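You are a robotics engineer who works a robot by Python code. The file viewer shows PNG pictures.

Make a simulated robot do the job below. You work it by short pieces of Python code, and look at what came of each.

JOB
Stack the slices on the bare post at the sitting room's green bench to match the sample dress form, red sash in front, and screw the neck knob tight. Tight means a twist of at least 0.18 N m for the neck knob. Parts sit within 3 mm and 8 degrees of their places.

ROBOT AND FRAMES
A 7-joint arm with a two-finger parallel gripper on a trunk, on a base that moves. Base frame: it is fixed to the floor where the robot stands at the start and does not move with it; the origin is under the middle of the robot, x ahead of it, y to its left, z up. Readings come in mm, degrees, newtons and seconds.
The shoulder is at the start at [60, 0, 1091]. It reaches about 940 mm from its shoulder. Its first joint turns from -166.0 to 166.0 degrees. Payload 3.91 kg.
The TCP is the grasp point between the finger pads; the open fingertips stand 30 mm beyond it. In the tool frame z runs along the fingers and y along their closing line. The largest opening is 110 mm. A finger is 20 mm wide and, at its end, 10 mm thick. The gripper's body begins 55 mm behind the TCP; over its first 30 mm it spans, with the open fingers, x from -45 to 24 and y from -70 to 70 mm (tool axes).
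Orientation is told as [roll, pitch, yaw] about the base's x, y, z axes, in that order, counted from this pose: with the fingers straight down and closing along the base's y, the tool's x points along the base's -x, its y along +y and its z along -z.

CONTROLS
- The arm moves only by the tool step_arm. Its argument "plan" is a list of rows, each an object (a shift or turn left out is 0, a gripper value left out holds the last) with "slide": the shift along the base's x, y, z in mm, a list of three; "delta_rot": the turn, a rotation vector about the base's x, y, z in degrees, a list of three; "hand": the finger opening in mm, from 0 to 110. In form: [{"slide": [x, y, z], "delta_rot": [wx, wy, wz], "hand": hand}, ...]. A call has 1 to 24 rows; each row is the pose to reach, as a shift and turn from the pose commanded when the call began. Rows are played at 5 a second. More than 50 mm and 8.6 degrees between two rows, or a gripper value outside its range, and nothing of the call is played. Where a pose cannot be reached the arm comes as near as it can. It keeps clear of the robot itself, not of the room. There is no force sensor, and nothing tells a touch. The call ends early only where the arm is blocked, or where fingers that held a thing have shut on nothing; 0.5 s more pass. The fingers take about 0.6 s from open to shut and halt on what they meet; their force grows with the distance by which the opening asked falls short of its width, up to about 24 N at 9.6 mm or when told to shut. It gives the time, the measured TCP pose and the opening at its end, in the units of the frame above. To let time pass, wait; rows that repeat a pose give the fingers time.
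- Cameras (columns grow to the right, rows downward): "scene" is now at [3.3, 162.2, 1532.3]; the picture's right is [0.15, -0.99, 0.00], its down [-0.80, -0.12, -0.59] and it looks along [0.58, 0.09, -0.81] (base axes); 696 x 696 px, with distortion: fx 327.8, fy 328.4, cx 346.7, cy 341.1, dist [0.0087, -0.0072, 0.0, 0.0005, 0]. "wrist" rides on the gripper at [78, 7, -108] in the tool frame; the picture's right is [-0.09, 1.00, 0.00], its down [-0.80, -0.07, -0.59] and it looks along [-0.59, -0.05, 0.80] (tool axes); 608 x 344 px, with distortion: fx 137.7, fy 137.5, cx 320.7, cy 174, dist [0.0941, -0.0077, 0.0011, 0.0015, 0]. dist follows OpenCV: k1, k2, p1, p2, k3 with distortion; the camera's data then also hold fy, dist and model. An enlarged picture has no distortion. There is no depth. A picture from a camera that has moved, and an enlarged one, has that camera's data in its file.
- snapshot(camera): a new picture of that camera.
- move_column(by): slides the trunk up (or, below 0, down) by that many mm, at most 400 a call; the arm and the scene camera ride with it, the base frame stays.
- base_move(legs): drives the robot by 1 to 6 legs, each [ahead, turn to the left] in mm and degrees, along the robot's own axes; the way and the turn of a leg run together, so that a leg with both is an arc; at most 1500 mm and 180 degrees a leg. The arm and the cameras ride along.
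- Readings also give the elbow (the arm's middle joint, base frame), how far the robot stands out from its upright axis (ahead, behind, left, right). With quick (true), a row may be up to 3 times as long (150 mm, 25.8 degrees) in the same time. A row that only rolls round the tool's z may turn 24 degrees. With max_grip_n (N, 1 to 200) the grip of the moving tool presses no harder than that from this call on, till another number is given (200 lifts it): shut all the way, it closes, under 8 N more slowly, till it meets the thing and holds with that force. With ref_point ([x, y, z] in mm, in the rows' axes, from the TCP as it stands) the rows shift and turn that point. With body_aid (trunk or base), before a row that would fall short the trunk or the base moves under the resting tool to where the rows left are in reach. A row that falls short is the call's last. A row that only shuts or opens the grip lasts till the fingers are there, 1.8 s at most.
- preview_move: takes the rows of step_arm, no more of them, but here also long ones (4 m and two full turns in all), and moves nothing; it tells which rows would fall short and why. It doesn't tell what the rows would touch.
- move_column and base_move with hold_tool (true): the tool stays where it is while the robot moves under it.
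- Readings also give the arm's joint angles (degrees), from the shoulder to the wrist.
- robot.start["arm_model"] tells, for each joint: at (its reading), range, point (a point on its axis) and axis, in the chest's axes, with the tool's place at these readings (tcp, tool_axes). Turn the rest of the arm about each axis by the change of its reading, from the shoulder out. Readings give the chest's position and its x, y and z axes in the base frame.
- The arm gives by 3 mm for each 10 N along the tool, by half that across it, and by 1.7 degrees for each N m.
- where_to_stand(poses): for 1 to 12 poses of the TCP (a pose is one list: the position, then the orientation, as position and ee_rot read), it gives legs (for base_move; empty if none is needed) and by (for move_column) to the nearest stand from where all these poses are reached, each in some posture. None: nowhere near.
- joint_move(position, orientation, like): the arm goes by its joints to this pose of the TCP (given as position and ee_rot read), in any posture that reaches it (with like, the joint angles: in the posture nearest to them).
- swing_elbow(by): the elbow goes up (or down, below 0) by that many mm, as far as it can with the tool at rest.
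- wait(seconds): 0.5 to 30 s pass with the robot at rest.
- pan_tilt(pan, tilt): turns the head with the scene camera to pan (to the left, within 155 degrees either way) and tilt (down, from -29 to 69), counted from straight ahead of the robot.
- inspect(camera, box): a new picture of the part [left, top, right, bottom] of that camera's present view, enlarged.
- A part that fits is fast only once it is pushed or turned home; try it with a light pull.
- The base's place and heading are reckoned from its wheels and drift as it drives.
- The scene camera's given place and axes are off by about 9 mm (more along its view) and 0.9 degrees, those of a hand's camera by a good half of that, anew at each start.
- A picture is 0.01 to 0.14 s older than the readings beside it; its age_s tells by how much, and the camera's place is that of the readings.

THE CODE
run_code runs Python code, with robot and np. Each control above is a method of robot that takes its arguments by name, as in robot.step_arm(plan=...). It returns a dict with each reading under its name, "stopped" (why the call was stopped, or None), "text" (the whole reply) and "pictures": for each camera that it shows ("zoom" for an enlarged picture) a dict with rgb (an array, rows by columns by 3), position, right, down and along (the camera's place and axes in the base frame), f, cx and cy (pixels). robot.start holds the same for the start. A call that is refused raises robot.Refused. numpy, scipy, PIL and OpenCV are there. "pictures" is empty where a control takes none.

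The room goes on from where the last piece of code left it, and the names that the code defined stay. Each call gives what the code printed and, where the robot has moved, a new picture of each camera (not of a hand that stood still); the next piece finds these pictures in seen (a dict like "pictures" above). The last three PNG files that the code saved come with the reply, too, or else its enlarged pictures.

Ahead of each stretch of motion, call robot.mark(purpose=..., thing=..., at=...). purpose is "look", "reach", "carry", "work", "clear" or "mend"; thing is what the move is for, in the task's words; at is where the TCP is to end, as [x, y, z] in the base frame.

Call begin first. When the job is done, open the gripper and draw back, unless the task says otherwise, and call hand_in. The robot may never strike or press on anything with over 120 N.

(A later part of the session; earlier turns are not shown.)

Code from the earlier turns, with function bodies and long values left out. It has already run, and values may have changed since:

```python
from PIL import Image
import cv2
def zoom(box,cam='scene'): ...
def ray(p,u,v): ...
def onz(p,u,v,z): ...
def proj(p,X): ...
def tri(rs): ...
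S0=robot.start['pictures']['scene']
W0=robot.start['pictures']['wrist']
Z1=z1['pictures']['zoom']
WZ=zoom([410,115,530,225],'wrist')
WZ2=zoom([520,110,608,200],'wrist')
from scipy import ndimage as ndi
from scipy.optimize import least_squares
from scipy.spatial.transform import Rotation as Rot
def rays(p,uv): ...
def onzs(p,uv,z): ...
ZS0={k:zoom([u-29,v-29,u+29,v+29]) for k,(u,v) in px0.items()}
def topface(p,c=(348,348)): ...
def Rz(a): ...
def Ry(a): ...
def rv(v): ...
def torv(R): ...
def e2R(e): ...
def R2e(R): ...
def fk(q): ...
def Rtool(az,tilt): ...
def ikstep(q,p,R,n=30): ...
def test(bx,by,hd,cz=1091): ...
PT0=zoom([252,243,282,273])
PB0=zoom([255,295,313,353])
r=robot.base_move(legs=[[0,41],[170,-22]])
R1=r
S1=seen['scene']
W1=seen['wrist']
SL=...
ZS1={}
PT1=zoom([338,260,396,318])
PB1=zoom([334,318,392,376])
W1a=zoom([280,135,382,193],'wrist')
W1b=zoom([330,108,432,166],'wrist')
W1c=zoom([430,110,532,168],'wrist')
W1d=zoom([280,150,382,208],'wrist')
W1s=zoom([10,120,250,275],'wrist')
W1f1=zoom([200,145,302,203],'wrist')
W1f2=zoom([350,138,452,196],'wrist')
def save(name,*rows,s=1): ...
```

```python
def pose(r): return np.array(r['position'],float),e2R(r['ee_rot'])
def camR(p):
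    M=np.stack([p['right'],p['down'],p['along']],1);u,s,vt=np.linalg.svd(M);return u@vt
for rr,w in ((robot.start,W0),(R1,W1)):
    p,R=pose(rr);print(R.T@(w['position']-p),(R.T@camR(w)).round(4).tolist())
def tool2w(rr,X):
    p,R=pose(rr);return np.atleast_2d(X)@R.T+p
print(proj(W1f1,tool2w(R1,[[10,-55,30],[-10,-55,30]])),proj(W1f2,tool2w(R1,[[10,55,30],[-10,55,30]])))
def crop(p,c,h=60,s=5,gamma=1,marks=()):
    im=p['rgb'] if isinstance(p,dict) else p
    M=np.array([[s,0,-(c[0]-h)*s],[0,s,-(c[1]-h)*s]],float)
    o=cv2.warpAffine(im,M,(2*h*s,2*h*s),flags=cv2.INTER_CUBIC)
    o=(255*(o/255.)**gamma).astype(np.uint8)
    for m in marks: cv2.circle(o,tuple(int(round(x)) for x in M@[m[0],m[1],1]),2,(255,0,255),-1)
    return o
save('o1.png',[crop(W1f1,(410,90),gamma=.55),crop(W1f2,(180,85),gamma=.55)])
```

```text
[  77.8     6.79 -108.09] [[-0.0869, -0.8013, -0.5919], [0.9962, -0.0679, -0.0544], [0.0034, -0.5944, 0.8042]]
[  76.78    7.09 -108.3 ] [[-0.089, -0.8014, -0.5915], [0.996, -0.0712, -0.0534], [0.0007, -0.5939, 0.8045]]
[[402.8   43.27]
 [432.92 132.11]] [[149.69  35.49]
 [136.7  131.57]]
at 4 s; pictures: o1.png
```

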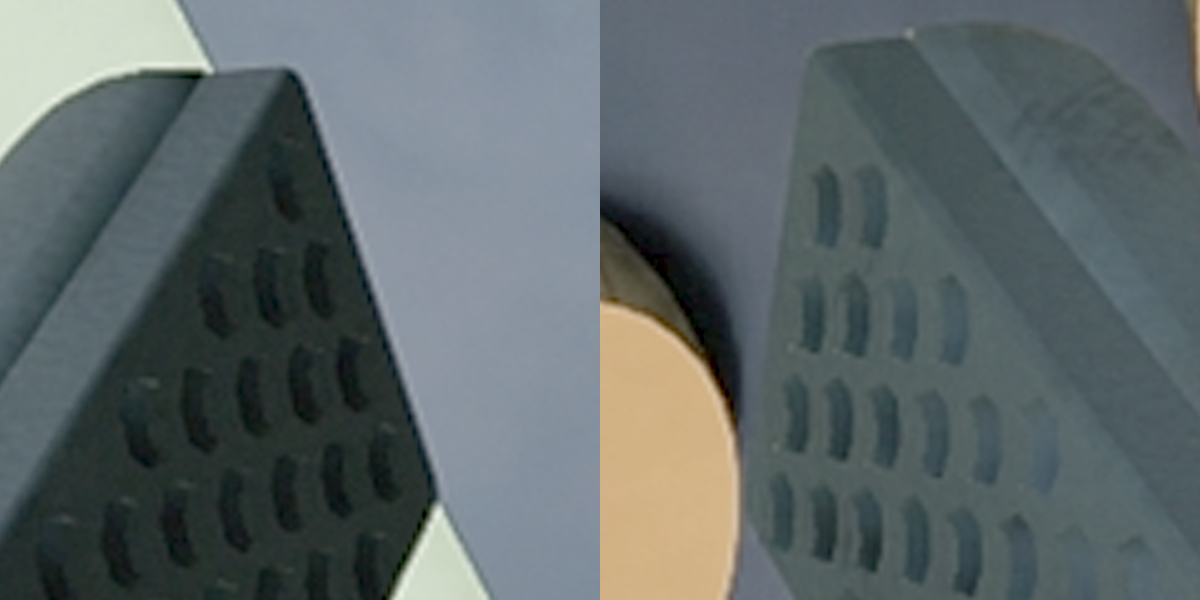

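```python
for s,w in ((S0,W0),(S1,W1)):
    print(camR(s).T@(w['position']-s['position']),torv(camR(s).T@camR(w)).round(3).tolist())
def holecen(p,uv,rad=30,z=780,dbg=False):
    im=p['rgb'].astype(float);g=cv2.GaussianBlur(im[...,0],(0,0),.7)
    H,Wd=g.shape;yy,xx=np.mgrid[:H,:Wd]
    tan=(im[...,0]>140)&(im[...,0]>im[...,2]+45)&(im[...,0]>im[...,1]+12)&(im[...,1]>100)
    filled=ndi.binary_fill_holes(tan)&~tan
    lab,n=ndi.label(filled)
    best=None
    for i,sl in enumerate(ndi.find_objects(lab)):
        m=lab[sl]==i+1
        if m.sum()<25 or g[sl][m].mean()>125: continue
        c=np.array([xx[sl][m].mean(),yy[sl][m].mean()]);d=np.linalg.norm(c-uv)
        if d<rad and(best is None or d<best[0]):best=(d,i+1)
    if best is None:return None
    m=lab==best[1]
    ring=ndi.binary_dilation(m,iterations=6)&~ndi.binary_dilation(m,iterations=3)
    hi=np.median(g[ring]);reg=ndi.binary_dilation(m,iterations=3)
    lo=ndi.minimum_filter(g,7)
    wgt=np.clip((hi-g)/np.maximum(hi-lo,50),0,1)*reg;wgt[ndi.binary_erosion(m,iterations=2)]=1;wgt[wgt<.12]=0
    pts=np.stack([xx[reg],yy[reg]],1);P=onzs(p,pts,z);dep=(P-p['position'])@p['along']
    ww=wgt[reg]*dep**3
    return proj(p,(P*ww[:,None]).sum(0)/ww.sum())[0]
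OBS=[] # (cam, stand, pic, name, uv, sigma px)
def addholes(cam,stand,p,keys=None,rad=45,pos=None):
    out={}
    for k in keys or SL:
        X=[SL[k][0],SL[k][1],780] if pos is None else pos[k]
        uv=proj(p if pos is None else cal(p),X)[0];H,Wd=p['rgb'].shape[:2]
        if not(0<uv[0]<Wd and 0<uv[1]<H):continue
        c=holecen(p,uv,rad)
        if c is not None: OBS.append((cam,stand,p,k,c,.5));out[k]=(c.round(1).tolist(),(c-uv).round(1).tolist())
    return out
for k in SL: addholes('s',0,ZS0[k],k);print(addholes('s',1,ZS1[k],k))
for w in (W1a,W1b): print(addholes('w',1,w))
print(addholes('w',0,WZ,'cgh'))
```

```text
[416.71  -0.54 480.93] [-12.026, 0.699, -168.634]
[416.46  -1.22 481.56] [-12.005, 0.686, -168.565]
{'a': ([383.3, 349.5], [35.4, -1.7])}
{'b': ([375.3, 347.4], [31.2, -0.7])}
{'c': ([378.0, 344.7], [29.0, 2.1])}
{'d': ([384.7, 349.4], [31.2, 1.2])}
{'e': ([388.4, 350.7], [38.6, 5.8])}
{'f': ([389.2, 343.9], [37.7, -1.5])}
{'g': ([383.5, 353.7], [30.4, 4.5])}
{'h': ([387.2, 347.6], [34.2, 4.7])}
{'a': ([184.6, 316.6], [-16.7, 28.7]), 'b': ([386.9, 335.6], [-16.9, 29.0]), 'd': ([474.9, 182.3], [-16.8, 29.1]), 'e': ([265.7, 137.0], [-11.2, 24.0]), 'f': ([106.3, 181.4], [-19.5, 30.3])}
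{'g': ([416.9, 190.8], [-16.4, 29.5]), 'h': ([205.1, 129.1], [-17.5, 29.8])}
{'c': ([354.9, 243.0], [-1.2, 15.0]), 'g': ([353.6, 177.9], [-0.9, 14.9]), 'h': ([242.3, 182.6], [-1.3, 14.7])}
at 4 s; pictures: none, as the robot has not moved
```

```python
def nrm(p,uv):
    q=dict(p);q.update(right=np.array([1.,0,0]),down=np.array([0,1.,0]),along=np.array([0,0,1.]));return rays(q,uv)[:,:2]
VIEWS={}
def addview(name,rr,w,stand=1):
    VIEWS[name]=dict(r=rr,w=w,stand=stand)
    global TC,RC
    TC=np.mean([pose(v['r'])[1].T@(v['w']['position']-pose(v['r'])[0]) for v in VIEWS.values()],0)
    RC=Rot.from_matrix([pose(v['r'])[1].T@camR(v['w']) for v in VIEWS.values()]).mean().as_matrix()
    for v in VIEWS.values():
        p,R=pose(v['r']);R2=camR(v['w'])@RC.T;Rm=Rot.from_matrix([R,R2]).mean().as_matrix()
        v['R']=Rm;v['p']=(p+v['w']['position']-Rm@TC)/2
addview('w0',robot.start,W0,0);addview('w1',R1,W1)
O=[] # (view, point, xy, sigma_rad)
def ob(view,p,name,uv,s=.7): O.append((view,name,nrm(p,uv)[0],s/p['f']))
for cam,st,p,k,c,s in OBS: ob(cam+str(st),p,k,c,.5)
FO=[] # wrist camera sees tool-fixed points
def fob(p,X,uv,s=1.5): FO.append((np.array(X,float),nrm(p,uv)[0],s/p['f']))
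fob(W1f1,[10,-55,30],(350+294/5,30+66/5));fob(W1f1,[-10,-55,30],(350+441/5,30+500/5))
fob(W1f2,[10,55,30],(120+209/5,25+47/5));fob(W1f2,[-10,55,30],(120+143/5,25+522/5))
W1m=zoom([225,110,327,168],'wrist');W1n=zoom([380,65,482,123],'wrist')
M1a=zoom([385,295,443,353]);M1b=zoom([395,370,453,428]);M1c=zoom([295,385,353,443])
save('o1.png',[W1m,W1n]);save('o2.png',[M1a,M1b])
save('o3.png',[crop(W1c,(250,110),30,7,.7),crop(W1c,(435,62),30,7,.7),crop(W1c,(401,238),70,3,.6)],[crop(PB1,(216,545),30,7,.7),crop(PB1,(520,535),30,7,.7),crop(PT1,(361,240),30,7,.7)],[crop(PB0,(242,525),30,7,.7),crop(PB0,(520,445),30,7,.7),crop(PT0,(328,275),30,7,.7)])
```

```text
at 4 s; pictures: o1.png, o2.png, o3.png
```

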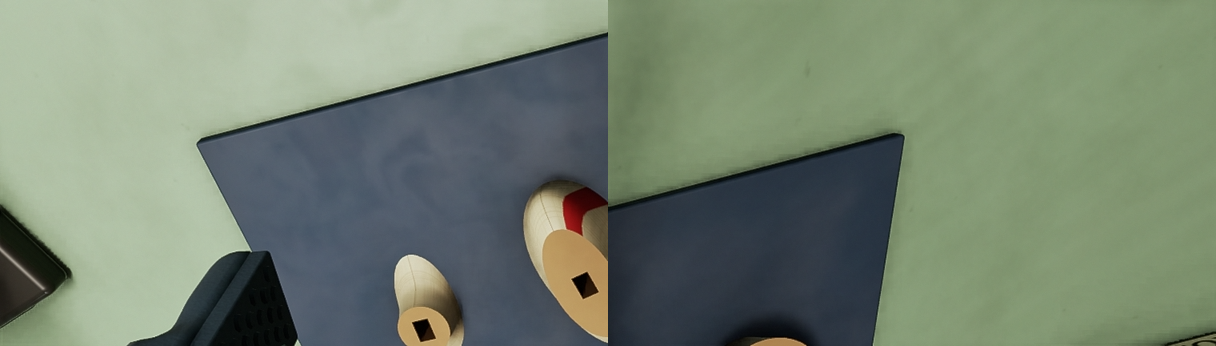

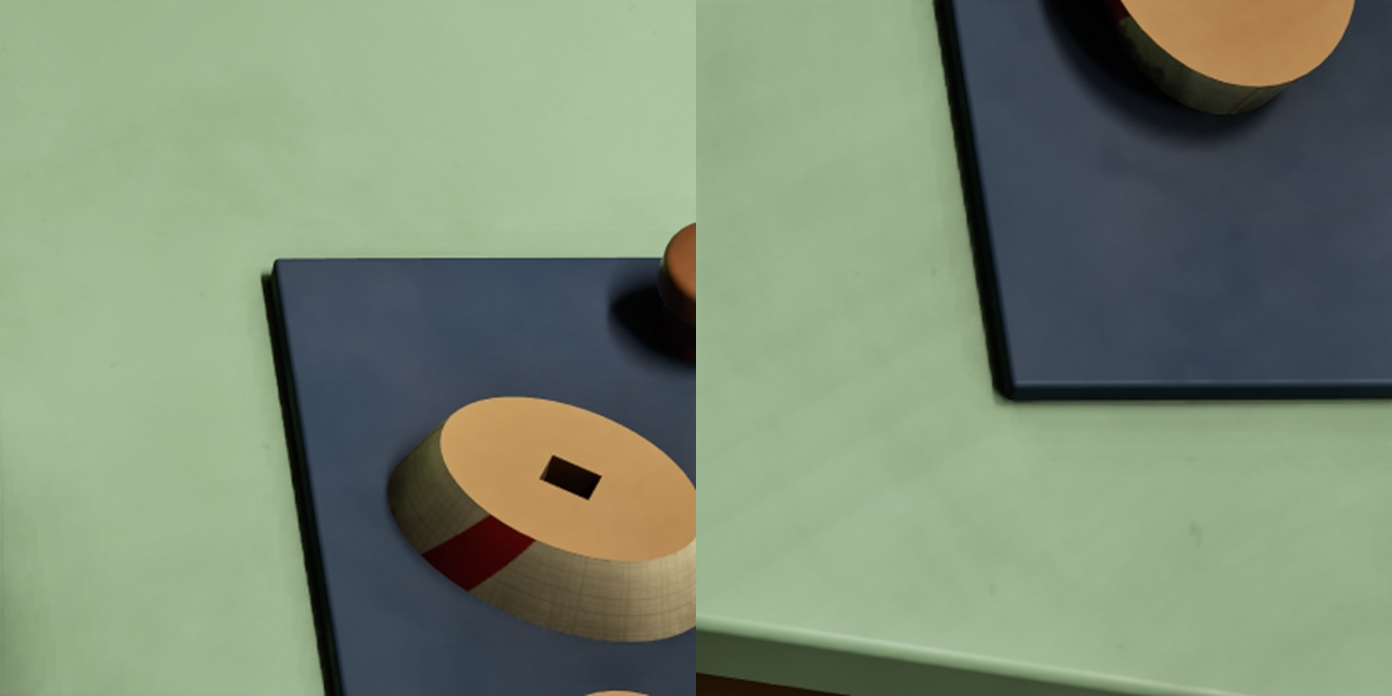

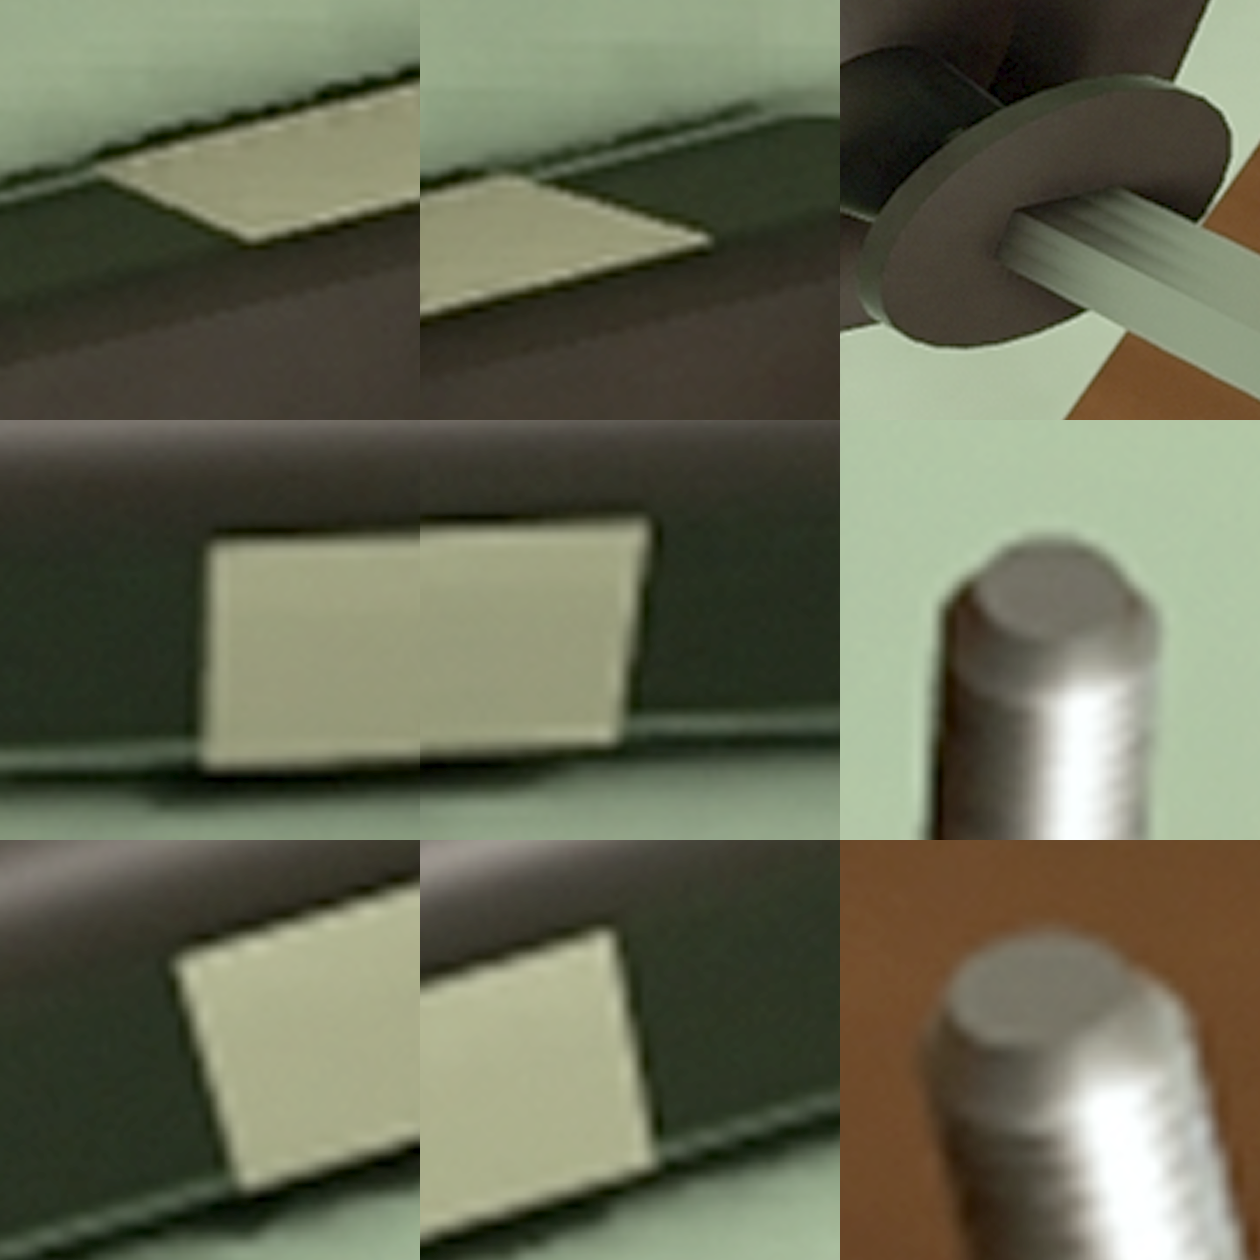

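```python
def uc(c,h,s,x,y,w=None):
    w=2*h*s;return (c[0]-h+(x%w)/s,c[1]-h+(y%w)/s)
ob('w1',W1c,'lblR',uc((250,110),30,7,252,245));ob('w1',W1c,'lblL',uc((435,62),30,7,718,241))
ob('w1',W1c,'pFR',uc((401,238),70,3,1016,209),1);ob('w1',W1c,'pFL',uc((401,238),70,3,1120,187),1);ob('w1',W1c,'pBR',uc((401,238),70,3,997,257),1)
ob('s1',PB1,'lblL',uc((216,545),30,7,208,540));ob('s1',PB1,'lblR',uc((520,535),30,7,650,520));ob('s1',PT1,'tip',uc((361,240),30,7,1054,591))
ob('s0',PB0,'lblL',uc((242,525),30,7,174,963));ob('s0',PB0,'lblR',uc((520,445),30,7,612,928));ob('s0',PT0,'tip',uc((328,275),30,7,1040,988))
ob('s1',PB1,'col',(1055-696,237),1.5);ob('s0',PB0,'col',(297,206),1.5)
ob('s1',PB1,'pFL',(1031-696,250),1.5);ob('s1',PB1,'pFR',(1084-696,248),1.5)
ob('w0',WZ2,'lblR',(325,139),1.5);ob('w0',WZ2,'lblL',(478,79),1.5)
ob('w1',W1m,'mNR',(196,144),1.5);ob('w1',W1n,'mNL',(904-608,137),1.5);ob('s1',M1a,'mFL',(274,259),2);ob('s1',M1b,'mNL',(1011-696,388),2)
ob('s0',Z1,'mNL',(141,550),1.5);ob('s0',Z1,'mFL',(27,272),1.5);ob('s0',Z1,'mFR',(490,164),1.5);ob('s0',Z1,'mNR',(672,400),1.5)
ob('w0',WZ,'mNL',(407,54),1.5);ob('w0',WZ,'mFL',(394,258),1.5)
SV={'s0':(S0,0),'s1':(S1,1)}
PAR=dict(wo=np.zeros(6),so=np.zeros(6),st=np.zeros(3),zt=np.array([780.]),zm=np.array([755.]),post=np.array([594,447,209,811,1025,48,37,766.]),
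 mNL=np.array([513,245.]),mFL=np.array([768,380.]),mFR=np.array([958,8.]),mNR=np.array([707,-127.]))
for k in SL:PAR[k]=np.array(SL[k][:2],float)
def dirv(a):return np.array([np.cos(np.radians(a)),np.sin(np.radians(a)),0])
def point(P,n):
    if n in SL:return np.r_[P[n],P['zt']]
    if n[0]=='m':return np.r_[P[n],P['zm']]
    if n in P:return P[n]
    x,y,a,zc,zt,dl,wl,zl=P['post'];F=dirv(a);Rr=dirv(a+90)
    f,r,z=dict(lblL=(dl,-wl,zl),lblR=(dl,wl,zl),tip=(0,0,zt),col=(0,0,zc),pFL=(4,-6,zc),pFR=(4,6,zc),pBR=(-4,6,zc),pBL=(-4,-6,zc))[n]
    return np.array([x,y,z])+f*F+r*Rr
def toolpose(P,v):
    V=VIEWS[v];n=P.get('n'+v,np.zeros(6));return V['p']+n[:3],rv(n[3:])@V['R']
def campose(P,v):
    if v in SV:
        s,st=SV[v];R=camR(s);c=s['position']+R@P['so'][:3];R=R@rv(P['so'][3:])
    else:
        p,Rt=toolpose(P,v);st=VIEWS[v]['stand']
        c=p+Rt@(TC+P['wo'][:3]);R=Rt@RC@rv(P['wo'][3:])
    if st==0: Q=Rz(P['st'][2]);c=Q@c+[P['st'][0],P['st'][1],0];R=Q@R
    return c,R
def solve(verbose=True):
    global PAR,SD
    vs=sorted({o[0] for o in O})
    for v in vs:
        if v not in SV: PAR.setdefault('n'+v,np.zeros(6))
    keys=list(PAR);ix=np.cumsum([0]+[len(PAR[k]) for k in keys])
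    un=lambda x:{k:x[ix[i]:ix[i+1]] for i,k in enumerate(keys)}
    names={o[1] for o in O}
    def res(x):
        P=un(x);C={v:campose(P,v) for v in vs};X={n:point(P,n) for n in names};out=[]
        for v,n,xy,s in O:
            c=C[v][1].T@(X[n]-C[v][0]);out.append((c[:2]/c[2]-xy)/s)
        Rw=RC@rv(P['wo'][3:])
        for Xt,xy,s in FO:
            c=Rw.T@(Xt-TC-P['wo'][:3]);out.append((c[:2]/c[2]-xy)/s)
        out+=[P['wo']/[3,3,3,.4,.4,.4],P['so']/[6,6,9,.6,.6,.6],P['st']/[8,8,1]]
        for v in vs:
            if v not in SV:out.append(P['n'+v]/[.35,.35,.35,.07,.07,.07])
        return np.concatenate(out)
    s=least_squares(res,np.concatenate([PAR[k] for k in keys]),loss='soft_l1',f_scale=2.5,x_scale='jac',max_nfev=25)
    PAR=un(s.x);SD=un(np.sqrt(np.diag(np.linalg.pinv(s.jac.T@s.jac))))
    if verbose:
        print('cost',round(s.cost,1),'n',len(s.fun),'cam in tool',TC+PAR['wo'][:3])
        for k in keys:
            if verbose==2 or not(k[0] in 'nm'):print(k,PAR[k],'+-',SD[k])
        for i,o in enumerate(O):
            if np.abs(s.fun[2*i:2*i+2]).max()>2.5:print('big',o[:2],s.fun[2*i:2*i+2])
        print('fing',s.fun[2*len(O):2*len(O)+2*len(FO)])
solve(2)
```

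```text
cost 196.9 n 141 cam in tool [  72.1     3.64 -108.71]
wo [-5.19 -3.3  -0.51  1.64  0.57 -0.12] +- [0.53 0.48 0.47 0.2  0.16 0.14]
so [ 0.   -0.65 -0.94  0.36 -0.05  0.08] +- [4.2  2.04 4.99 0.1  0.12 0.15]
st [ 0.02 -4.05 -0.1 ] +- [2.01 2.29 0.03]
zt [784.2] +- [3.68]
zm [760.96] +- [3.94]
post [ 599.42  445.29  209.93  816.47 1029.57   51.1    35.49  773.62] +- [1.81 4.39 0.23 3.47 1.68 0.58 0.37 3.86]
mNL [517.61 241.88] +- [1.4  2.48]
mFL [773.41 375.92] +- [2.97 3.85]
mFR [963.21   3.69] +- [5.18 1.94]
mNR [ 714.82 -132.45] +- [2.37 1.83]
a [855.03  43.16] +- [3.43 1.24]
b [841.15 161.94] +- [3.28 1.95]
c [721.1  284.26] +- [2.21 2.91]
d [730.77 169.8 ] +- [2.24 1.89]
e [732.97  56.54] +- [2.28 1.1 ]
f [774.16 -12.94] +- [2.68 1.02]
g [632.27 236.78] +- [1.51 2.43]
h [629.03 132.84] +- [1.42 1.51]
nw0 [ 0.02  0.13 -0.01 -0.01 -0.03 -0.01] +- [0.34 0.35 0.34 0.06 0.07 0.06]
nw1 [-1.13  1.13  0.52  0.04 -0.05  0.05] +- [0.61 0.64 0.42 0.06 0.07 0.06]
big ('s0', 'a') [ 1.11 -3.39]
big ('s0', 'e') [2.69 3.45]
big ('s1', 'e') [-6.8  -0.65]
big ('s0', 'f') [ 1.38 -7.08]
big ('w1', 'b') [3.04 0.59]
big ('w1', 'd') [ 2.6  -0.93]
big ('w1', 'e') [-9.38  2.78]
big ('w1', 'f') [ 4.12 -5.09]
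big ('s1', 'lblR') [4.52 0.53]
big ('s0', 'lblL') [-2.7  -0.03]
big ('s0', 'tip') [-18.54  -0.01]
big ('w0', 'lblL') [-2.63  0.06]
fing [-0.98 -1.83 -1.48  1.58  0.08  0.27 -0.48  2.48]
at 4 s; pictures: none, as the robot has not moved
```

```python
for k in SL:PAR[k]=np.r_[PAR[k],PAR['zt']]
del PAR['zt']
def point(P,n):
    if n[0]=='m':return np.r_[P[n],P['zm']]
    if n in P:return P[n]
    x,y,a,zc,zt,dl,wl,zl=P['post'];F=dirv(a);Rr=dirv(a+90)
    f,r,z=dict(lblL=(dl,-wl,zl),lblR=(dl,wl,zl),tip=(0,0,zt),col=(0,0,zc),pFL=(4,-6,zc),pFR=(4,6,zc),pBR=(-4,6,zc),pBL=(-4,-6,zc))[n]
    return np.array([x,y,z])+f*F+r*Rr
solve(2)
```

```text
cost 11.9 n 141 cam in tool [  75.64    6.24 -107.29]
wo [-1.65 -0.7   0.9   0.14 -0.26  0.04] +- [0.44 0.43 0.42 0.16 0.14 0.13]
so [1.54 5.25 0.87 1.13 0.23 0.06] +- [4.13 1.46 4.88 0.05 0.11 0.13]
st [-1.22 -1.12 -0.15] +- [2.   2.19 0.03]
zm [759.27] +- [3.91]
post [ 610.7   444.76  210.17  813.6  1026.06   50.49   35.57  769.26] +- [1.58 4.33 0.21 3.45 1.58 0.55 0.36 3.84]
mNL [527.42 239.68] +- [1.08 2.4 ]
mFL [787.52 374.45] +- [2.82 3.77]
mFR [982.16  -2.43] +- [5.02 1.79]
mNR [ 723.43 -137.74] +- [2.2  1.76]
a [866.21  38.93 785.79] +- [3.54 1.04 3.96]
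b [853.61 158.46 784.79] +- [3.27 1.8  3.79]
c [731.36 281.76 785.06] +- [2.14 2.82 3.72]
d [740.89 166.77 784.86] +- [2.14 1.77 3.71]
e [735.97  54.27 792.68] +- [2.1  0.87 3.73]
f [786.93 -17.97 781.9 ] +- [2.76 0.87 4.03]
g [641.11 234.2  785.06] +- [1.35 2.34 3.64]
h [637.23 130.11 785.13] +- [1.2  1.39 3.64]
nw0 [ 0.    0.03  0.01 -0.01 -0.01  0.01] +- [0.33 0.33 0.34 0.06 0.06 0.06]
nw1 [ 0.02 -0.01 -0.   -0.    0.02 -0.01] +- [0.33 0.34 0.34 0.06 0.06 0.06]
fing [-0.04 -1.    0.41  0.95 -0.02 -0.72 -0.36  0.89]
at 4 s; pictures: none, as the robot has not moved
```

```python
CP,CR=toolpose(PAR,'w1');CP=CP.copy();LAST=R1;HAND=110
def path(wps,v=40,w=7.8,sm=1.6):
    pts=[(CP,CR)]+[(np.array(x[0],float),x[1]) for x in wps];T=[0]
    for i in range(len(wps)):
        vv=wps[i][2] if len(wps[i])>2 else v
        T.append(T[-1]+max(np.linalg.norm(pts[i+1][0]-pts[i][0])/vv,np.linalg.norm(torv(pts[i+1][1]@pts[i][1].T))/w,1e-3))
    def at(t):
        t=np.clip(t,0,T[-1]);i=min(np.searchsorted(T,t,'right')-1,len(T)-2);s=(t-T[i])/(T[i+1]-T[i])
        return pts[i][0]*(1-s)+pts[i+1][0]*s,rv(s*torv(pts[i+1][1]@pts[i][1].T))@pts[i][1]
    n=max(1,int(np.ceil(T[-1]+sm-.3)));out=[]
    for j in range(1,n+1):
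        t=j*(T[-1]+sm)/n;ss=[at(t-u) for u in np.linspace(0,sm,15)]
        out.append((np.mean([a[0] for a in ss],0),Rot.from_matrix([a[1] for a in ss]).mean().as_matrix()))
    out[-1]=pts[-1];return out
def rows(ps,hand=None):
    o=[]
    for p,R in ps:
        d=dict(slide=(p-CP).round(3).tolist(),delta_rot=torv(R@CR.T).round(4).tolist())
        if hand is not None:d['hand']=float(hand)
        o.append(d)
    return o
def show(r):
    p,R=pose(r);print('t',r['time_s'],'pos',p,'err',p-CP,torv(R@CR.T),'gap',r['finger_gap'],'q',r['joint angles'],'trunk',r['trunk travel left (down, up)'],'stopped',r['stopped'])
def play(ps,hand=None,**kw):
    global CP,CR,LAST
    for i in range(0,len(ps),24):
        ch=ps[i:i+24];r=robot.step_arm(plan=rows(ch,hand),**kw);LAST=r;CP,CR=ch[-1][0].copy(),ch[-1][1].copy();show(r)
        if r['stopped'] or np.linalg.norm(np.array(r['position'])-CP)>6: print(r['text']);raise RuntimeError('short')
    return r
def go(wps,hand=None,v=40,w=7.8,sm=1.6,**kw): return play(path(wps,v,w,sm),hand,**kw)
def prev(wps): print(robot.preview_move(plan=rows([(np.array(x[0],float),x[1]) for x in wps]))['text'])
UP=np.array([0,0,1.])
def grasp_pose(k,az,tilt,zbot,clear=3.,du=0.):
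    R=Rtool(az,tilt);c=np.r_[PAR[k][:2],zbot+clear]+du*dirv(az)
    return c-R@[-10,0,30],R
pg,Rg=grasp_pose('d',177.3,45,761);print(pg)
Rp=Rtool(120,45);pp=np.r_[PAR['post'][:2],1040]-Rp@[-10,0,30]
prev([(pg+110*UP,Rg),(pg,Rg),(pg+60*UP,Rg),(pp,Rp),(pp-223*UP,Rp)])
```

```text
[755.02 166.1  792.28]
every row is in reach
at 4 s; pictures: scene, wrist
```

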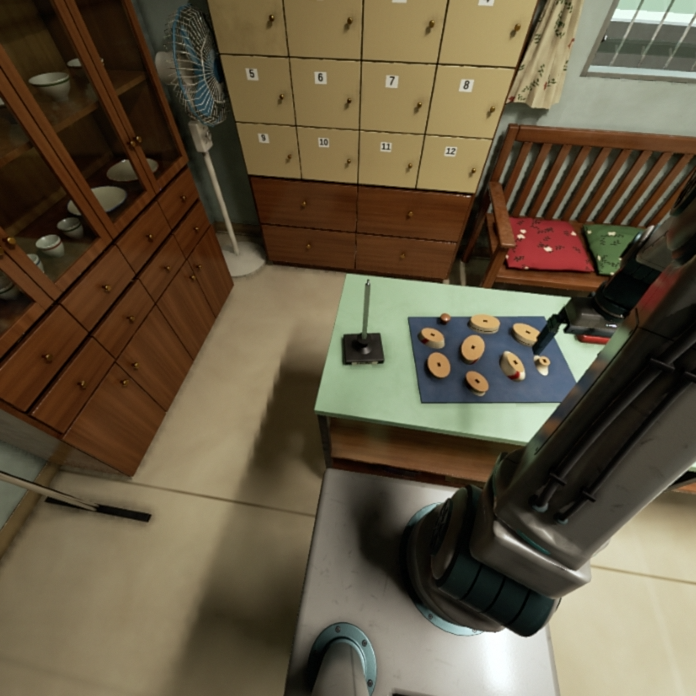

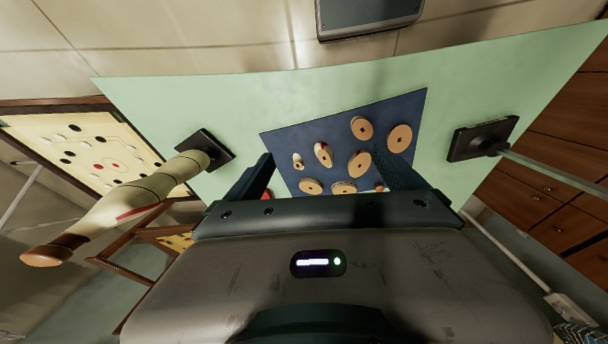

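```python
robot.mark(purpose='reach',thing='bottom slice',at=pg.tolist())
R2=go([(pg+80*UP,Rg)],hand=76)
```

```text
t 5.9 pos [754.6 167.  872.4] err [-0.42  0.9   0.12] [-0.14  0.01 -0.06] gap 76.0 q [10.3, 74.3, -10.0, 46.1, 13.0, 105.3, 2.6] trunk [-536.0, 74.0] stopped None
at 6 s; pictures: scene, wrist
```

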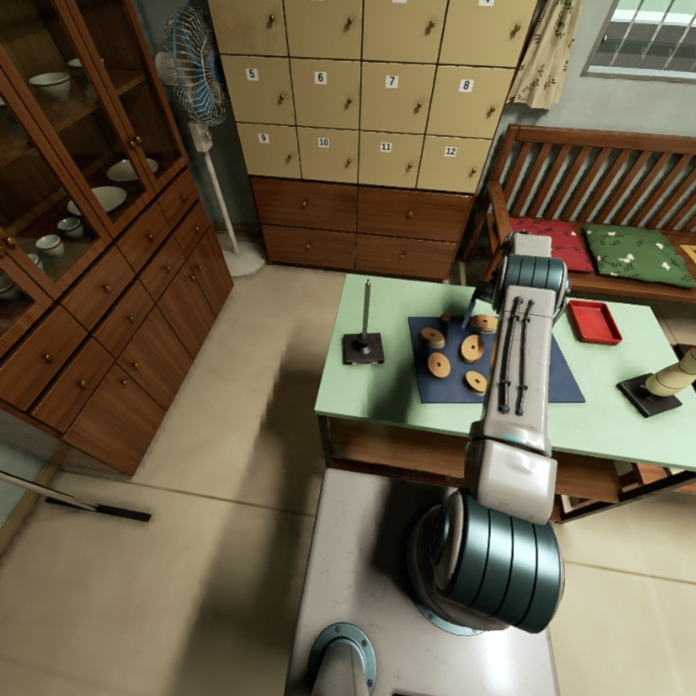

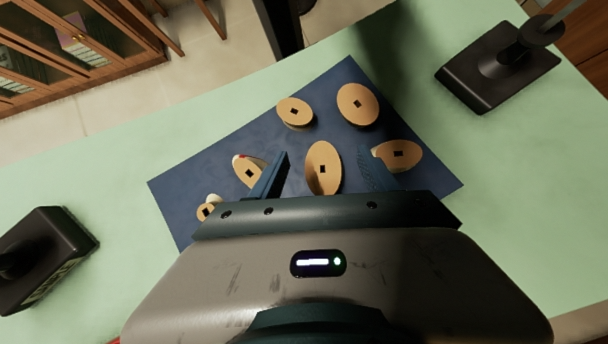

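```python
def calp(p,v):
    c,R=campose(PAR,v);q=dict(p);q.update(position=c,right=R[:,0],down=R[:,1],along=R[:,2]);return q
def wzoom(X,v,w=102):
    u,t=proj(calp(VIEWS[v]['w'],v),X)[0]
    if not(3<u<605 and 3<t<341):return None
    h=w*344/608;l=np.clip(u-w/2,0,608-w);tp=np.clip(t-h/2,0,344-h)
    return zoom([int(l),int(tp),int(l+w),int(tp+h)],'wrist')
def szoom(X,w=58):
    u,t=proj(calp(S1,'s1'),X)[0];l=int(u-w/2);tp=int(t-w/2);return zoom([l,tp,l+w,tp+w])
LEFT=set(SL);ZW={}
def look(v,keys=None):
    w=robot.snapshot(camera='wrist')['pictures']['wrist'];addview(v,LAST,w);ZW[v]={}
    VIEWS[v]['cmd']=(CP.copy(),CR.copy())
    for k in sorted(LEFT if keys is None else keys):
        X=PAR[k];c,R=campose(PAR,v)
        if (X-c)@R[:,2]<30 or proj(calp(w,v),X)[0][1]>235:continue
        z=wzoom(X,v)
        if z is None:continue
        ZW[v][k]=z;q=calp(z,v);uv=proj(q,X)[0];c=holecen(q,uv,35,X[2])
        if c is not None: ob(v,z,k,c,.5);print(k,(c-uv).round(1),end='; ')
    print()
look('w2')
for n in ('mNL','mFL','mNR','col'):ZW['w2'][n]=wzoom(point(PAR,n),'w2')
Z=ZW['w2'];Z['f1']=wzoom(tool2w(LAST,[0,-38,30]),'w2');Z['f2']=wzoom(tool2w(LAST,[0,38,30]),'w2')
solve()
save('o1.png',[Z['d'],Z['col']],[Z['mNL'],Z['mFL']],[Z['mNR'],Z['f']],[Z['f1'],Z['f2']])
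G2=szoom(tool2w(LAST,[0,38,0]),80);SM3=zoom([606,335,696,425]);save('o2.png',[G2,SM3])
```

```text
d [-10.7 -15.5]; e [-15.9 -16.6]; g [ -8.1 -17.2]; h [-11.2 -16.4]; 
cost 14.3 n 155 cam in tool [  75.89    5.98 -107.26]
wo [-0.74 -0.92  1.19  0.07 -0.15  0.04] +- [0.36 0.31 0.36 0.11 0.09 0.11]
so [7.03 4.89 6.99 1.12 0.23 0.06] +- [1.4  1.12 1.73 0.05 0.09 0.11]
st [ 1.63  1.64 -0.14] +- [0.67 0.85 0.03]
zm [765.66] +- [0.94]
post [ 608.97  438.54  210.19  819.5  1028.76   49.71   35.05  775.73] +- [0.85 0.83 0.19 0.82 0.63 0.28 0.11 0.85]
a [859.98  38.94 792.75] +- [1.13 0.56 1.07]
b [848.01 156.55 791.34] +- [0.83 0.56 0.89]
c [727.81 277.98 791.39] +- [0.7  0.56 0.84]
d [737.14 164.69 791.27] +- [0.4  0.41 0.68]
e [732.13  53.94 799.19] +- [0.43 0.4  0.67]
f [781.96 -17.06 788.93] +- [0.97 0.5  1.06]
g [639.12 231.14 791.13] +- [0.5  0.48 0.64]
h [635.34 128.55 791.16] +- [0.42 0.39 0.64]
fing [ 0.04 -1.19  0.43  0.73 -0.09 -0.66 -0.54  0.82]
at 6 s; pictures: o1.png, o2.png
```

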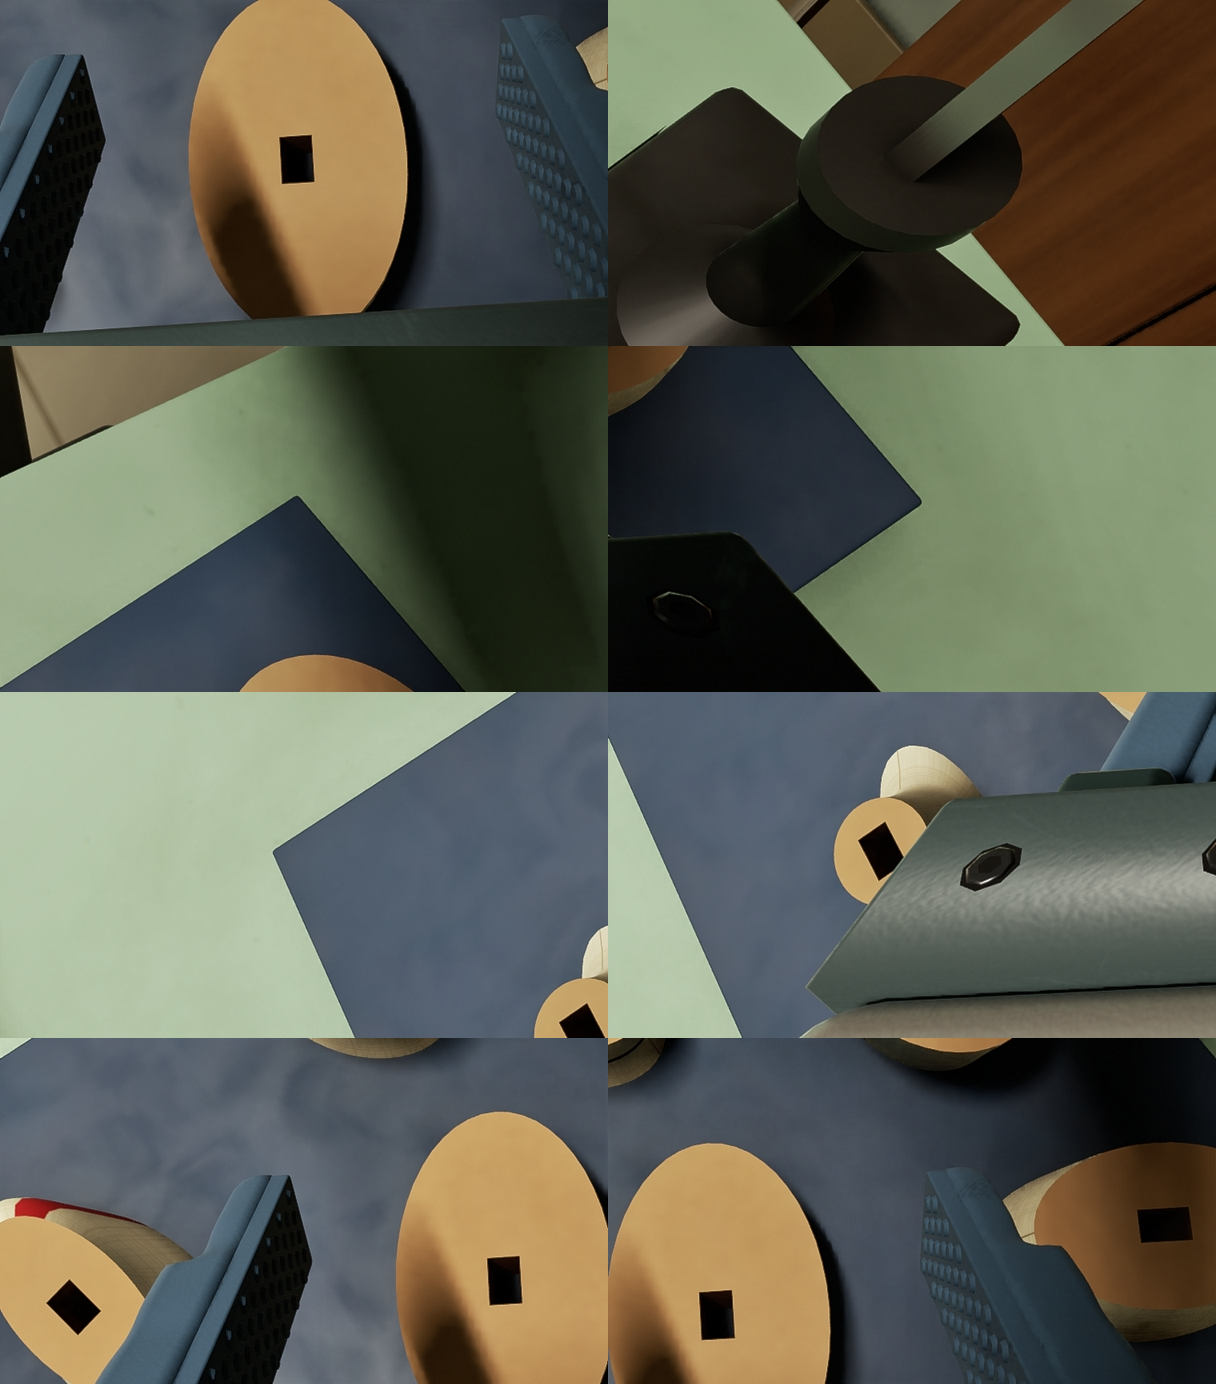

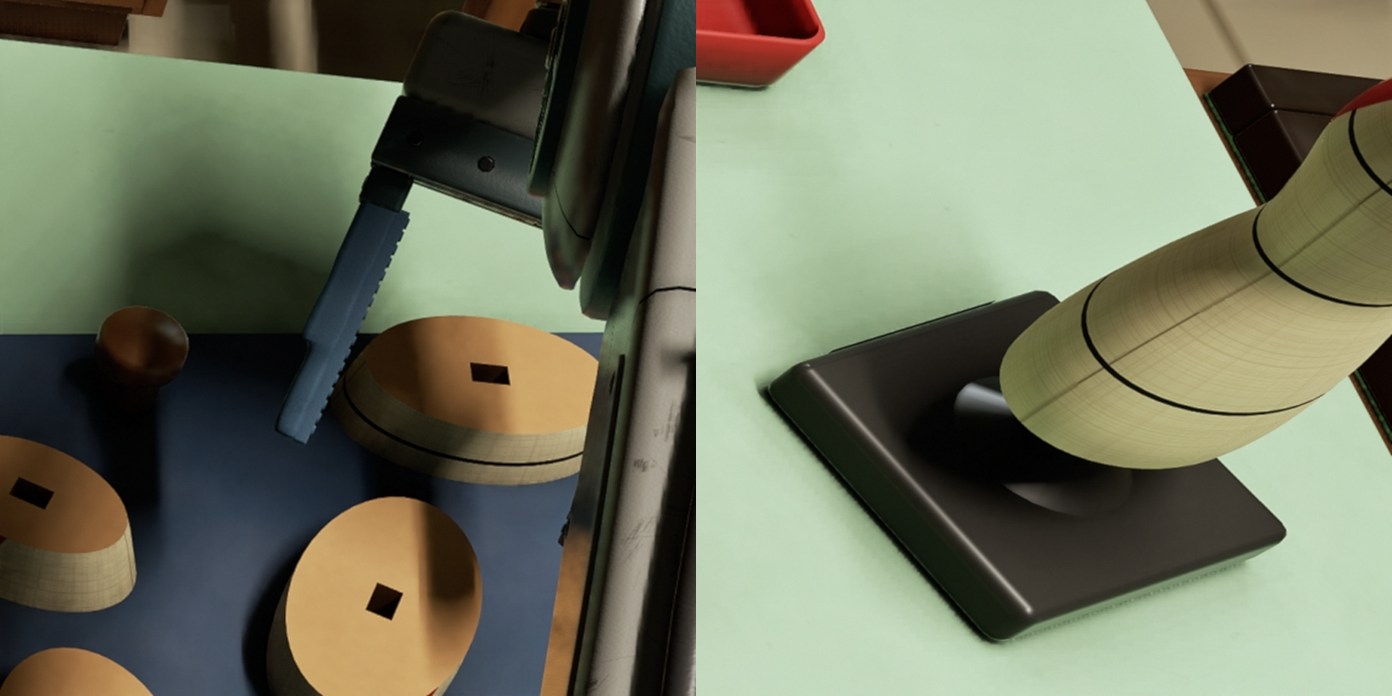

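```python
ob('w2',Z['col'],'pFR',(889-608,156),1.5);ob('w2',Z['col'],'pBR',(915-608,181),1.5)
ob('w2',Z['mNL'],'mNL',(297.5,494.5-346),1.5);ob('w2',Z['mFL'],'mFL',(923-608,502.5-346),1.5);ob('w2',Z['mNR'],'mNR',(272,851.5-692),1.5)
ob('w2',Z['f'],'f',(881.5-608,851-692),1);ob('w2',Z['f2'],'c',(1165-608,1224.5-1038),1)
fob(Z['f1'],[10,-38,30],(290,1175-1038));fob(Z['f1'],[-10,-38,30],(312.5,1260-1038));fob(Z['f2'],[10,38,30],(926.5-608,1170-1038),2)
solve()
def findedges(p,uv,n,rng,thr=6):
    im=cv2.GaussianBlur(p['rgb'].astype(np.float32),(0,0),.8);s=np.arange(-rng-1,rng+1.01,.25)
    g=(uv[:,None,:]+s[None,:,None]*n[:,None,:]).astype(np.float32)
    pr=cv2.remap(im,g[...,0],g[...,1],cv2.INTER_CUBIC,borderMode=cv2.BORDER_REPLICATE)
    d=np.linalg.norm(pr[:,8:]-pr[:,:-8],axis=2)/2;s2=s[4:-4];i=d.argmax(1);e=uv+s2[i][:,None]*n
    H,Wd=im.shape[:2]
    ok=(d.max(1)>thr)&(i>0)&(i<len(s2)-1)&(e[:,0]>2)&(e[:,0]<Wd-3)&(e[:,1]>2)&(e[:,1]<H-3)
    return e,ok
HOLE=np.array([6.55,4.55])
def outline(a,b,hole=None,ne=90):
    ha,hb=HOLE if hole is None else hole
    t=np.linspace(0,2*np.pi,ne,endpoint=False) # local x = front, y = along the long axis
    P=[np.stack([b*np.cos(t),a*np.sin(t),0*t],1)];T=[np.stack([-b*np.sin(t),a*np.cos(t),0*t],1)]
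    s=np.linspace(-.75,.75,8);o=np.ones(8)
    for sg in (1,-1):
        P+=[np.stack([sg*hb*o,ha*s,0*o],1),np.stack([hb*s,sg*ha*o,0*o],1)];T+=[np.stack([0*o,o,0*o],1),np.stack([o,0*o,0*o],1)]
    T=np.vstack(T);return np.vstack(P),T/np.linalg.norm(T,axis=1)[:,None]
def edgefit(pics,model,x0,sig,rngs=(8,4,2.5),mask=None,draw=None,thr=6):
    x=np.array(x0,float);x0=x.copy()
    for rg in rngs:
        P,T=model(x);D=[]
        for j,p in enumerate(pics):
            uv=proj(p,P);t=proj(p,P+.05*T)-uv;t/=np.linalg.norm(t,axis=1)[:,None];n=t[:,::-1]*[1,-1]
            e,ok=findedges(p,uv,n,rg,thr)
            if mask is not None:ok&=mask(j,p,P)
            D.append((p,e,n,ok))
        def res(x):
            P,_=model(x);return np.concatenate([((proj(p,P)-e)*n).sum(1)[ok]/.7 for p,e,n,ok in D]+[(x-x0)/sig])
        s=least_squares(res,x,loss='cauchy' if rg<5 else 'soft_l1',f_scale=1.5);x=s.x
    sd=np.sqrt(np.diag(np.linalg.pinv(s.jac.T@s.jac)));r=s.fun[:-len(x)]*.7
    ims=[]
    for p,e,n,ok in D:
        im=p['rgb'].copy()
        for u in proj(p,model(x)[0]):cv2.circle(im,(int(round(u[0])),int(round(u[1]))),1,(0,255,255),-1)
        ims.append(im)
    return x,sd,(len(r),int((np.abs(r)<1).sum()),round(float(np.median(np.abs(r))),2)),ims
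DIM={}
for k in SL:
    pics=[calp(ZS0[k],'s0'),calp(ZS1[k],'s1')]+([calp(Z[k],'w2')] if k in 'dgh' else [])
    def m(x):
        P,T=outline(x[3],x[4],x[5:7]);R=Rz(x[2]);return P@R.T+[x[0],x[1],PAR[k][2]],T@R.T
    x,sd,q,ims=edgefit(pics,m,[*PAR[k][:2],SL[k][2],SL[k][3]/2,SL[k][4]/2,6.55,4.55],np.array([2,2,5,3,3,1,1]))
    DIM[k]=x[2:5];print(k,x,q)
```

```text
cost 22.9 n 175 cam in tool [  75.93    6.02 -107.15]
wo [-0.71 -0.89  1.3   0.03 -0.16  0.01] +- [0.31 0.22 0.32 0.09 0.07 0.09]
so [7.23 4.81 6.76 1.12 0.22 0.05] +- [1.29 0.98 1.51 0.04 0.07 0.09]
st [ 1.72  1.49 -0.13] +- [0.61 0.71 0.03]
zm [766.17] +- [0.69]
post [ 609.27  438.65  210.2   819.24 1028.59   49.82   35.07  775.45] +- [0.62 0.78 0.17 0.62 0.54 0.25 0.1  0.7 ]
a [860.25  38.89 792.69] +- [1.02 0.47 0.98]
b [848.28 156.54 791.24] +- [0.77 0.46 0.82]
c [728.   277.98 791.3 ] +- [0.45 0.51 0.64]
d [737.26 164.65 791.31] +- [0.37 0.36 0.62]
e [732.34  53.88 799.15] +- [0.39 0.34 0.61]
f [781.98 -17.08 789.13] +- [0.52 0.42 0.68]
g [639.26 231.05 791.09] +- [0.39 0.44 0.6 ]
h [635.53 128.46 791.1 ] +- [0.37 0.35 0.6 ]
fing [-0.05 -1.39  0.36  0.54  0.07 -0.7  -0.43  0.8  -0.08 -1.79  0.77  2.28 -1.    0.27]
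a [860.19  38.84 -10.87  42.15  25.76   6.19   4.16] (221, 220, 0.24)
b [848.22 156.5   19.    40.86  25.91   6.19   4.18] (242, 238, 0.22)
c [727.98 277.98 176.3   31.91  21.48   6.19   4.19] (242, 239, 0.22)
d [737.23 164.65 -93.    45.89  28.47   6.17   4.19] (338, 335, 0.23)
e [732.33  53.83 130.98  31.74  15.38   6.19   4.18] (238, 230, 0.24)
f [781.94 -17.1  118.87  14.01  13.06   6.17   4.16] (242, 236, 0.25)
g [639.23 231.02 119.04  38.96  28.52   6.19   4.2 ] (366, 365, 0.23)
h [635.52 128.42 148.64  31.87  22.17   6.19   4.18] (366, 363, 0.22)
at 6 s; pictures: none, as the robot has not moved
```

```python
ZM=766.5
pg,Rg=grasp_pose('d',DIM['d'][0]-90+360,48,ZM,6)
robot.mark(purpose='reach',thing='bottom slice',at=pg.tolist())
ps=path([(pg+35*UP,Rg,25),(pg,Rg,15)])
rw=rows(ps,76)+rows(ps[-1:],76)+rows(ps[-1:],0)
LAST=robot.step_arm(plan=rw,max_grip_n=15);CP,CR=pg.copy(),Rg.copy();show(LAST)
LEFT.discard('d');look('w3');solve(False)
H=wzoom(PAR['d'],'w3',180);save('o1.png',[H],s=2)
```

```text
t 8.3 pos [752.7 164.7 800.3] err [-0.14  0.87  0.29] [-0.2   0.01 -0.18] gap 57.1 q [11.7, 85.5, -9.1, 35.4, 13.5, 107.4, 3.7] trunk [-536.0, 74.0] stopped None
e [ 1.8 -1.9]; f [ 4.9 -5.6]; h [-1.6  2.7];
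at 8 s; pictures: scene, wrist, o1.png
```

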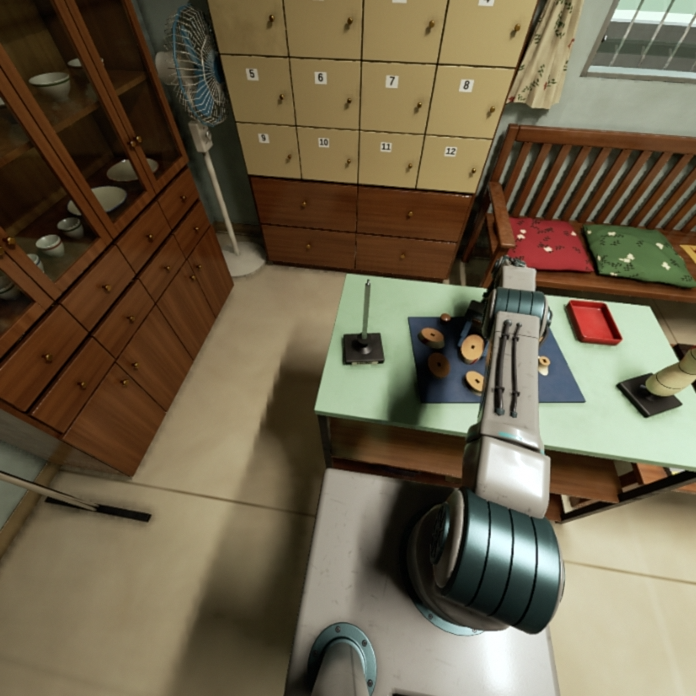

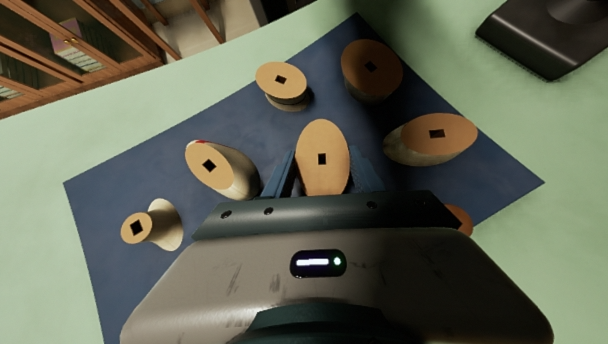

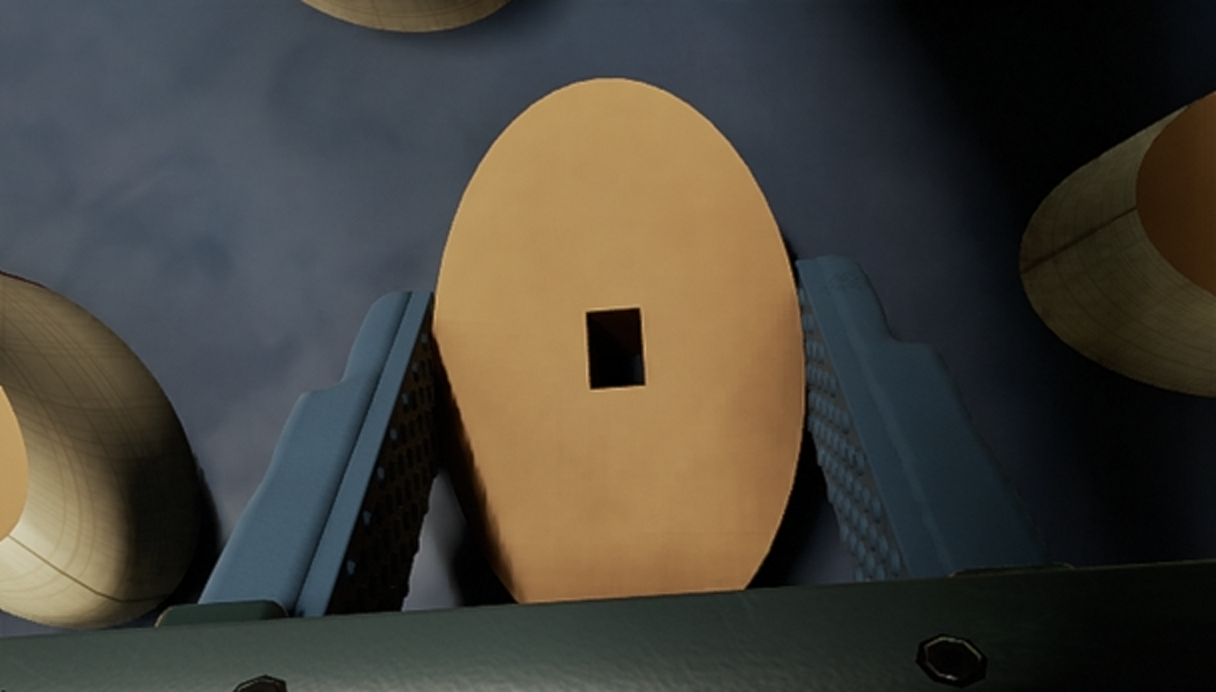

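```python
HOLE=np.array([6.22,4.22])
def wcam(p,tp,tR):
    R=tR@RC@rv(PAR['wo'][3:]);q=dict(p);q.update(position=tp+tR@(TC+PAR['wo'][:3]),right=R[:,0],down=R[:,1],along=R[:,2]);return q
def bodymask(tp,tR):
    def mk(j,p,P):
        if j>=2:return np.ones(len(P),bool)
        uv=proj(wcam(W1,tp,tR),P);return uv[:,1]<197-(uv[:,0]-215)*.052
    return mk
def inhand(k,guess,draw=True):
    # guess: (hole centre of the top face, slice axes) in the tool frame
    c=CP+CR@guess[0];Rs=CR@guess[1];u,t=proj(wcam(W1,CP,CR),c)[0];pics=[]
    for w in (int(max(110,DIM[k][1]*4)),102):
        h=w*344/608;pics.append(wcam(zoom([int(u-w/2),int(t-h/2),int(u+w/2),int(t+h/2)],'wrist'),CP,CR))
    hc=holecen(pics[1],proj(pics[1],c)[0],70,c[2])
    if hc is not None:c=onz(pics[1],*hc,c[2])
    def m(x):
        P,T=outline(*DIM[k][1:]);R=rv(x[3:])@Rs;return P@R.T+c+x[:3],T@R.T
    x,sd,q,ims=edgefit(pics,m,np.zeros(6),np.array([5,5,3,4,4,5.]),rngs=(12,6,3,2),mask=bodymask(CP,CR))
    Rs=rv(x[3:])@Rs;c=c+x[:3];az=np.degrees(np.arctan2(CR[1,2],CR[0,2]))
    print(k,'top centre',c,'tool',CR.T@(c-CP),'front',round(np.degrees(np.arctan2(Rs[1,0],Rs[0,0]))%360,2),'lean(fwd,side)',np.degrees([Rs[:,2]@dirv(az),Rs[:,2]@dirv(az+90)]),'sd',sd[2:],q)
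    if draw:save('ih.png',ims)
    return CR.T@(c-CP),CR.T@Rs
IH0=inhand('d',(CR.T@(PAR['d']-CP),CR.T@Rz(DIM['d'][0])))
print(PAR['post'],PAR['zm'],PAR['d'])
TH={k:PAR[k][2]-ZM for k in SL};print(TH)
def postpose(IH,ztop,off=(0,0),Rs=None):
    Rs=Rz(PAR['post'][2]) if Rs is None else Rs
    R=Rs@IH[1].T;return np.r_[PAR['post'][:2]+off,ztop]-R@IH[0],R
ZT=PAR['post'][4]
pp,Rp=postpose(IH0,ZT+TH['d']+8)
robot.mark(purpose='carry',thing='bottom slice',at=postpose(IH0,PAR['post'][3]+TH['d'])[0].tolist())
AZ=PAR['post'][2]-90
go([(CP+45*UP,CR,25),(pp-70*dirv(AZ)+6*UP,Rp)])
IH=inhand('d',IH0)
look('w4');Z=ZW['w4'];Z['tip']=wzoom(point(PAR,'tip'),'w4');Z['lbl']=wzoom((point(PAR,'lblL')+point(PAR,'lblR'))/2,'w4')
save('o1.png',[Z['tip'],Z['lbl']]);G3=szoom(CP+40*UP,170);G4=szoom(CP+CR@IH[0]-10*UP,70);save('o2.png',[G3,G4])
```

```text
d top centre [736.93 164.67 789.87] tool [ 3.12  0.   18.62] front 267.11 lean(fwd,side) [-0.09  0.  ] sd [0.12 0.35 0.17 0.14] (159, 158, 0.11)
[ 609.17  438.76  210.15  818.78 1028.25   49.89   35.08  775.04] [765.8] [737.02 164.58 790.83]
{'a': np.float64(25.69274256015899), 'b': np.float64(24.24162527960243), 'c': np.float64(24.323598981100304), 'd': np.float64(24.329509882151), 'e': np.float64(32.184152160013355), 'f': np.float64(22.219036022481873), 'g': np.float64(24.175189951616858), 'h': np.float64(24.16858068257602)}
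t 11.2 pos [ 654.   364.7 1075.8] err [ 1.7   0.24 -0.94] [0.15 0.31 0.08] gap 56.4 q [-1.0, 32.9, -8.2, 93.7, 50.5, 79.7, 50.3] trunk [-536.0, 74.0] stopped None
d top centre [ 644.29  378.28 1066.33] tool [ 2.98 -0.01 18.84] front 210.18 lean(fwd,side) [-0.08  0.07] sd [0.09 0.2  0.29 0.11] (172, 170, 0.21)
at 11 s; pictures: scene, wrist, ih.png, o1.png, o2.png
```

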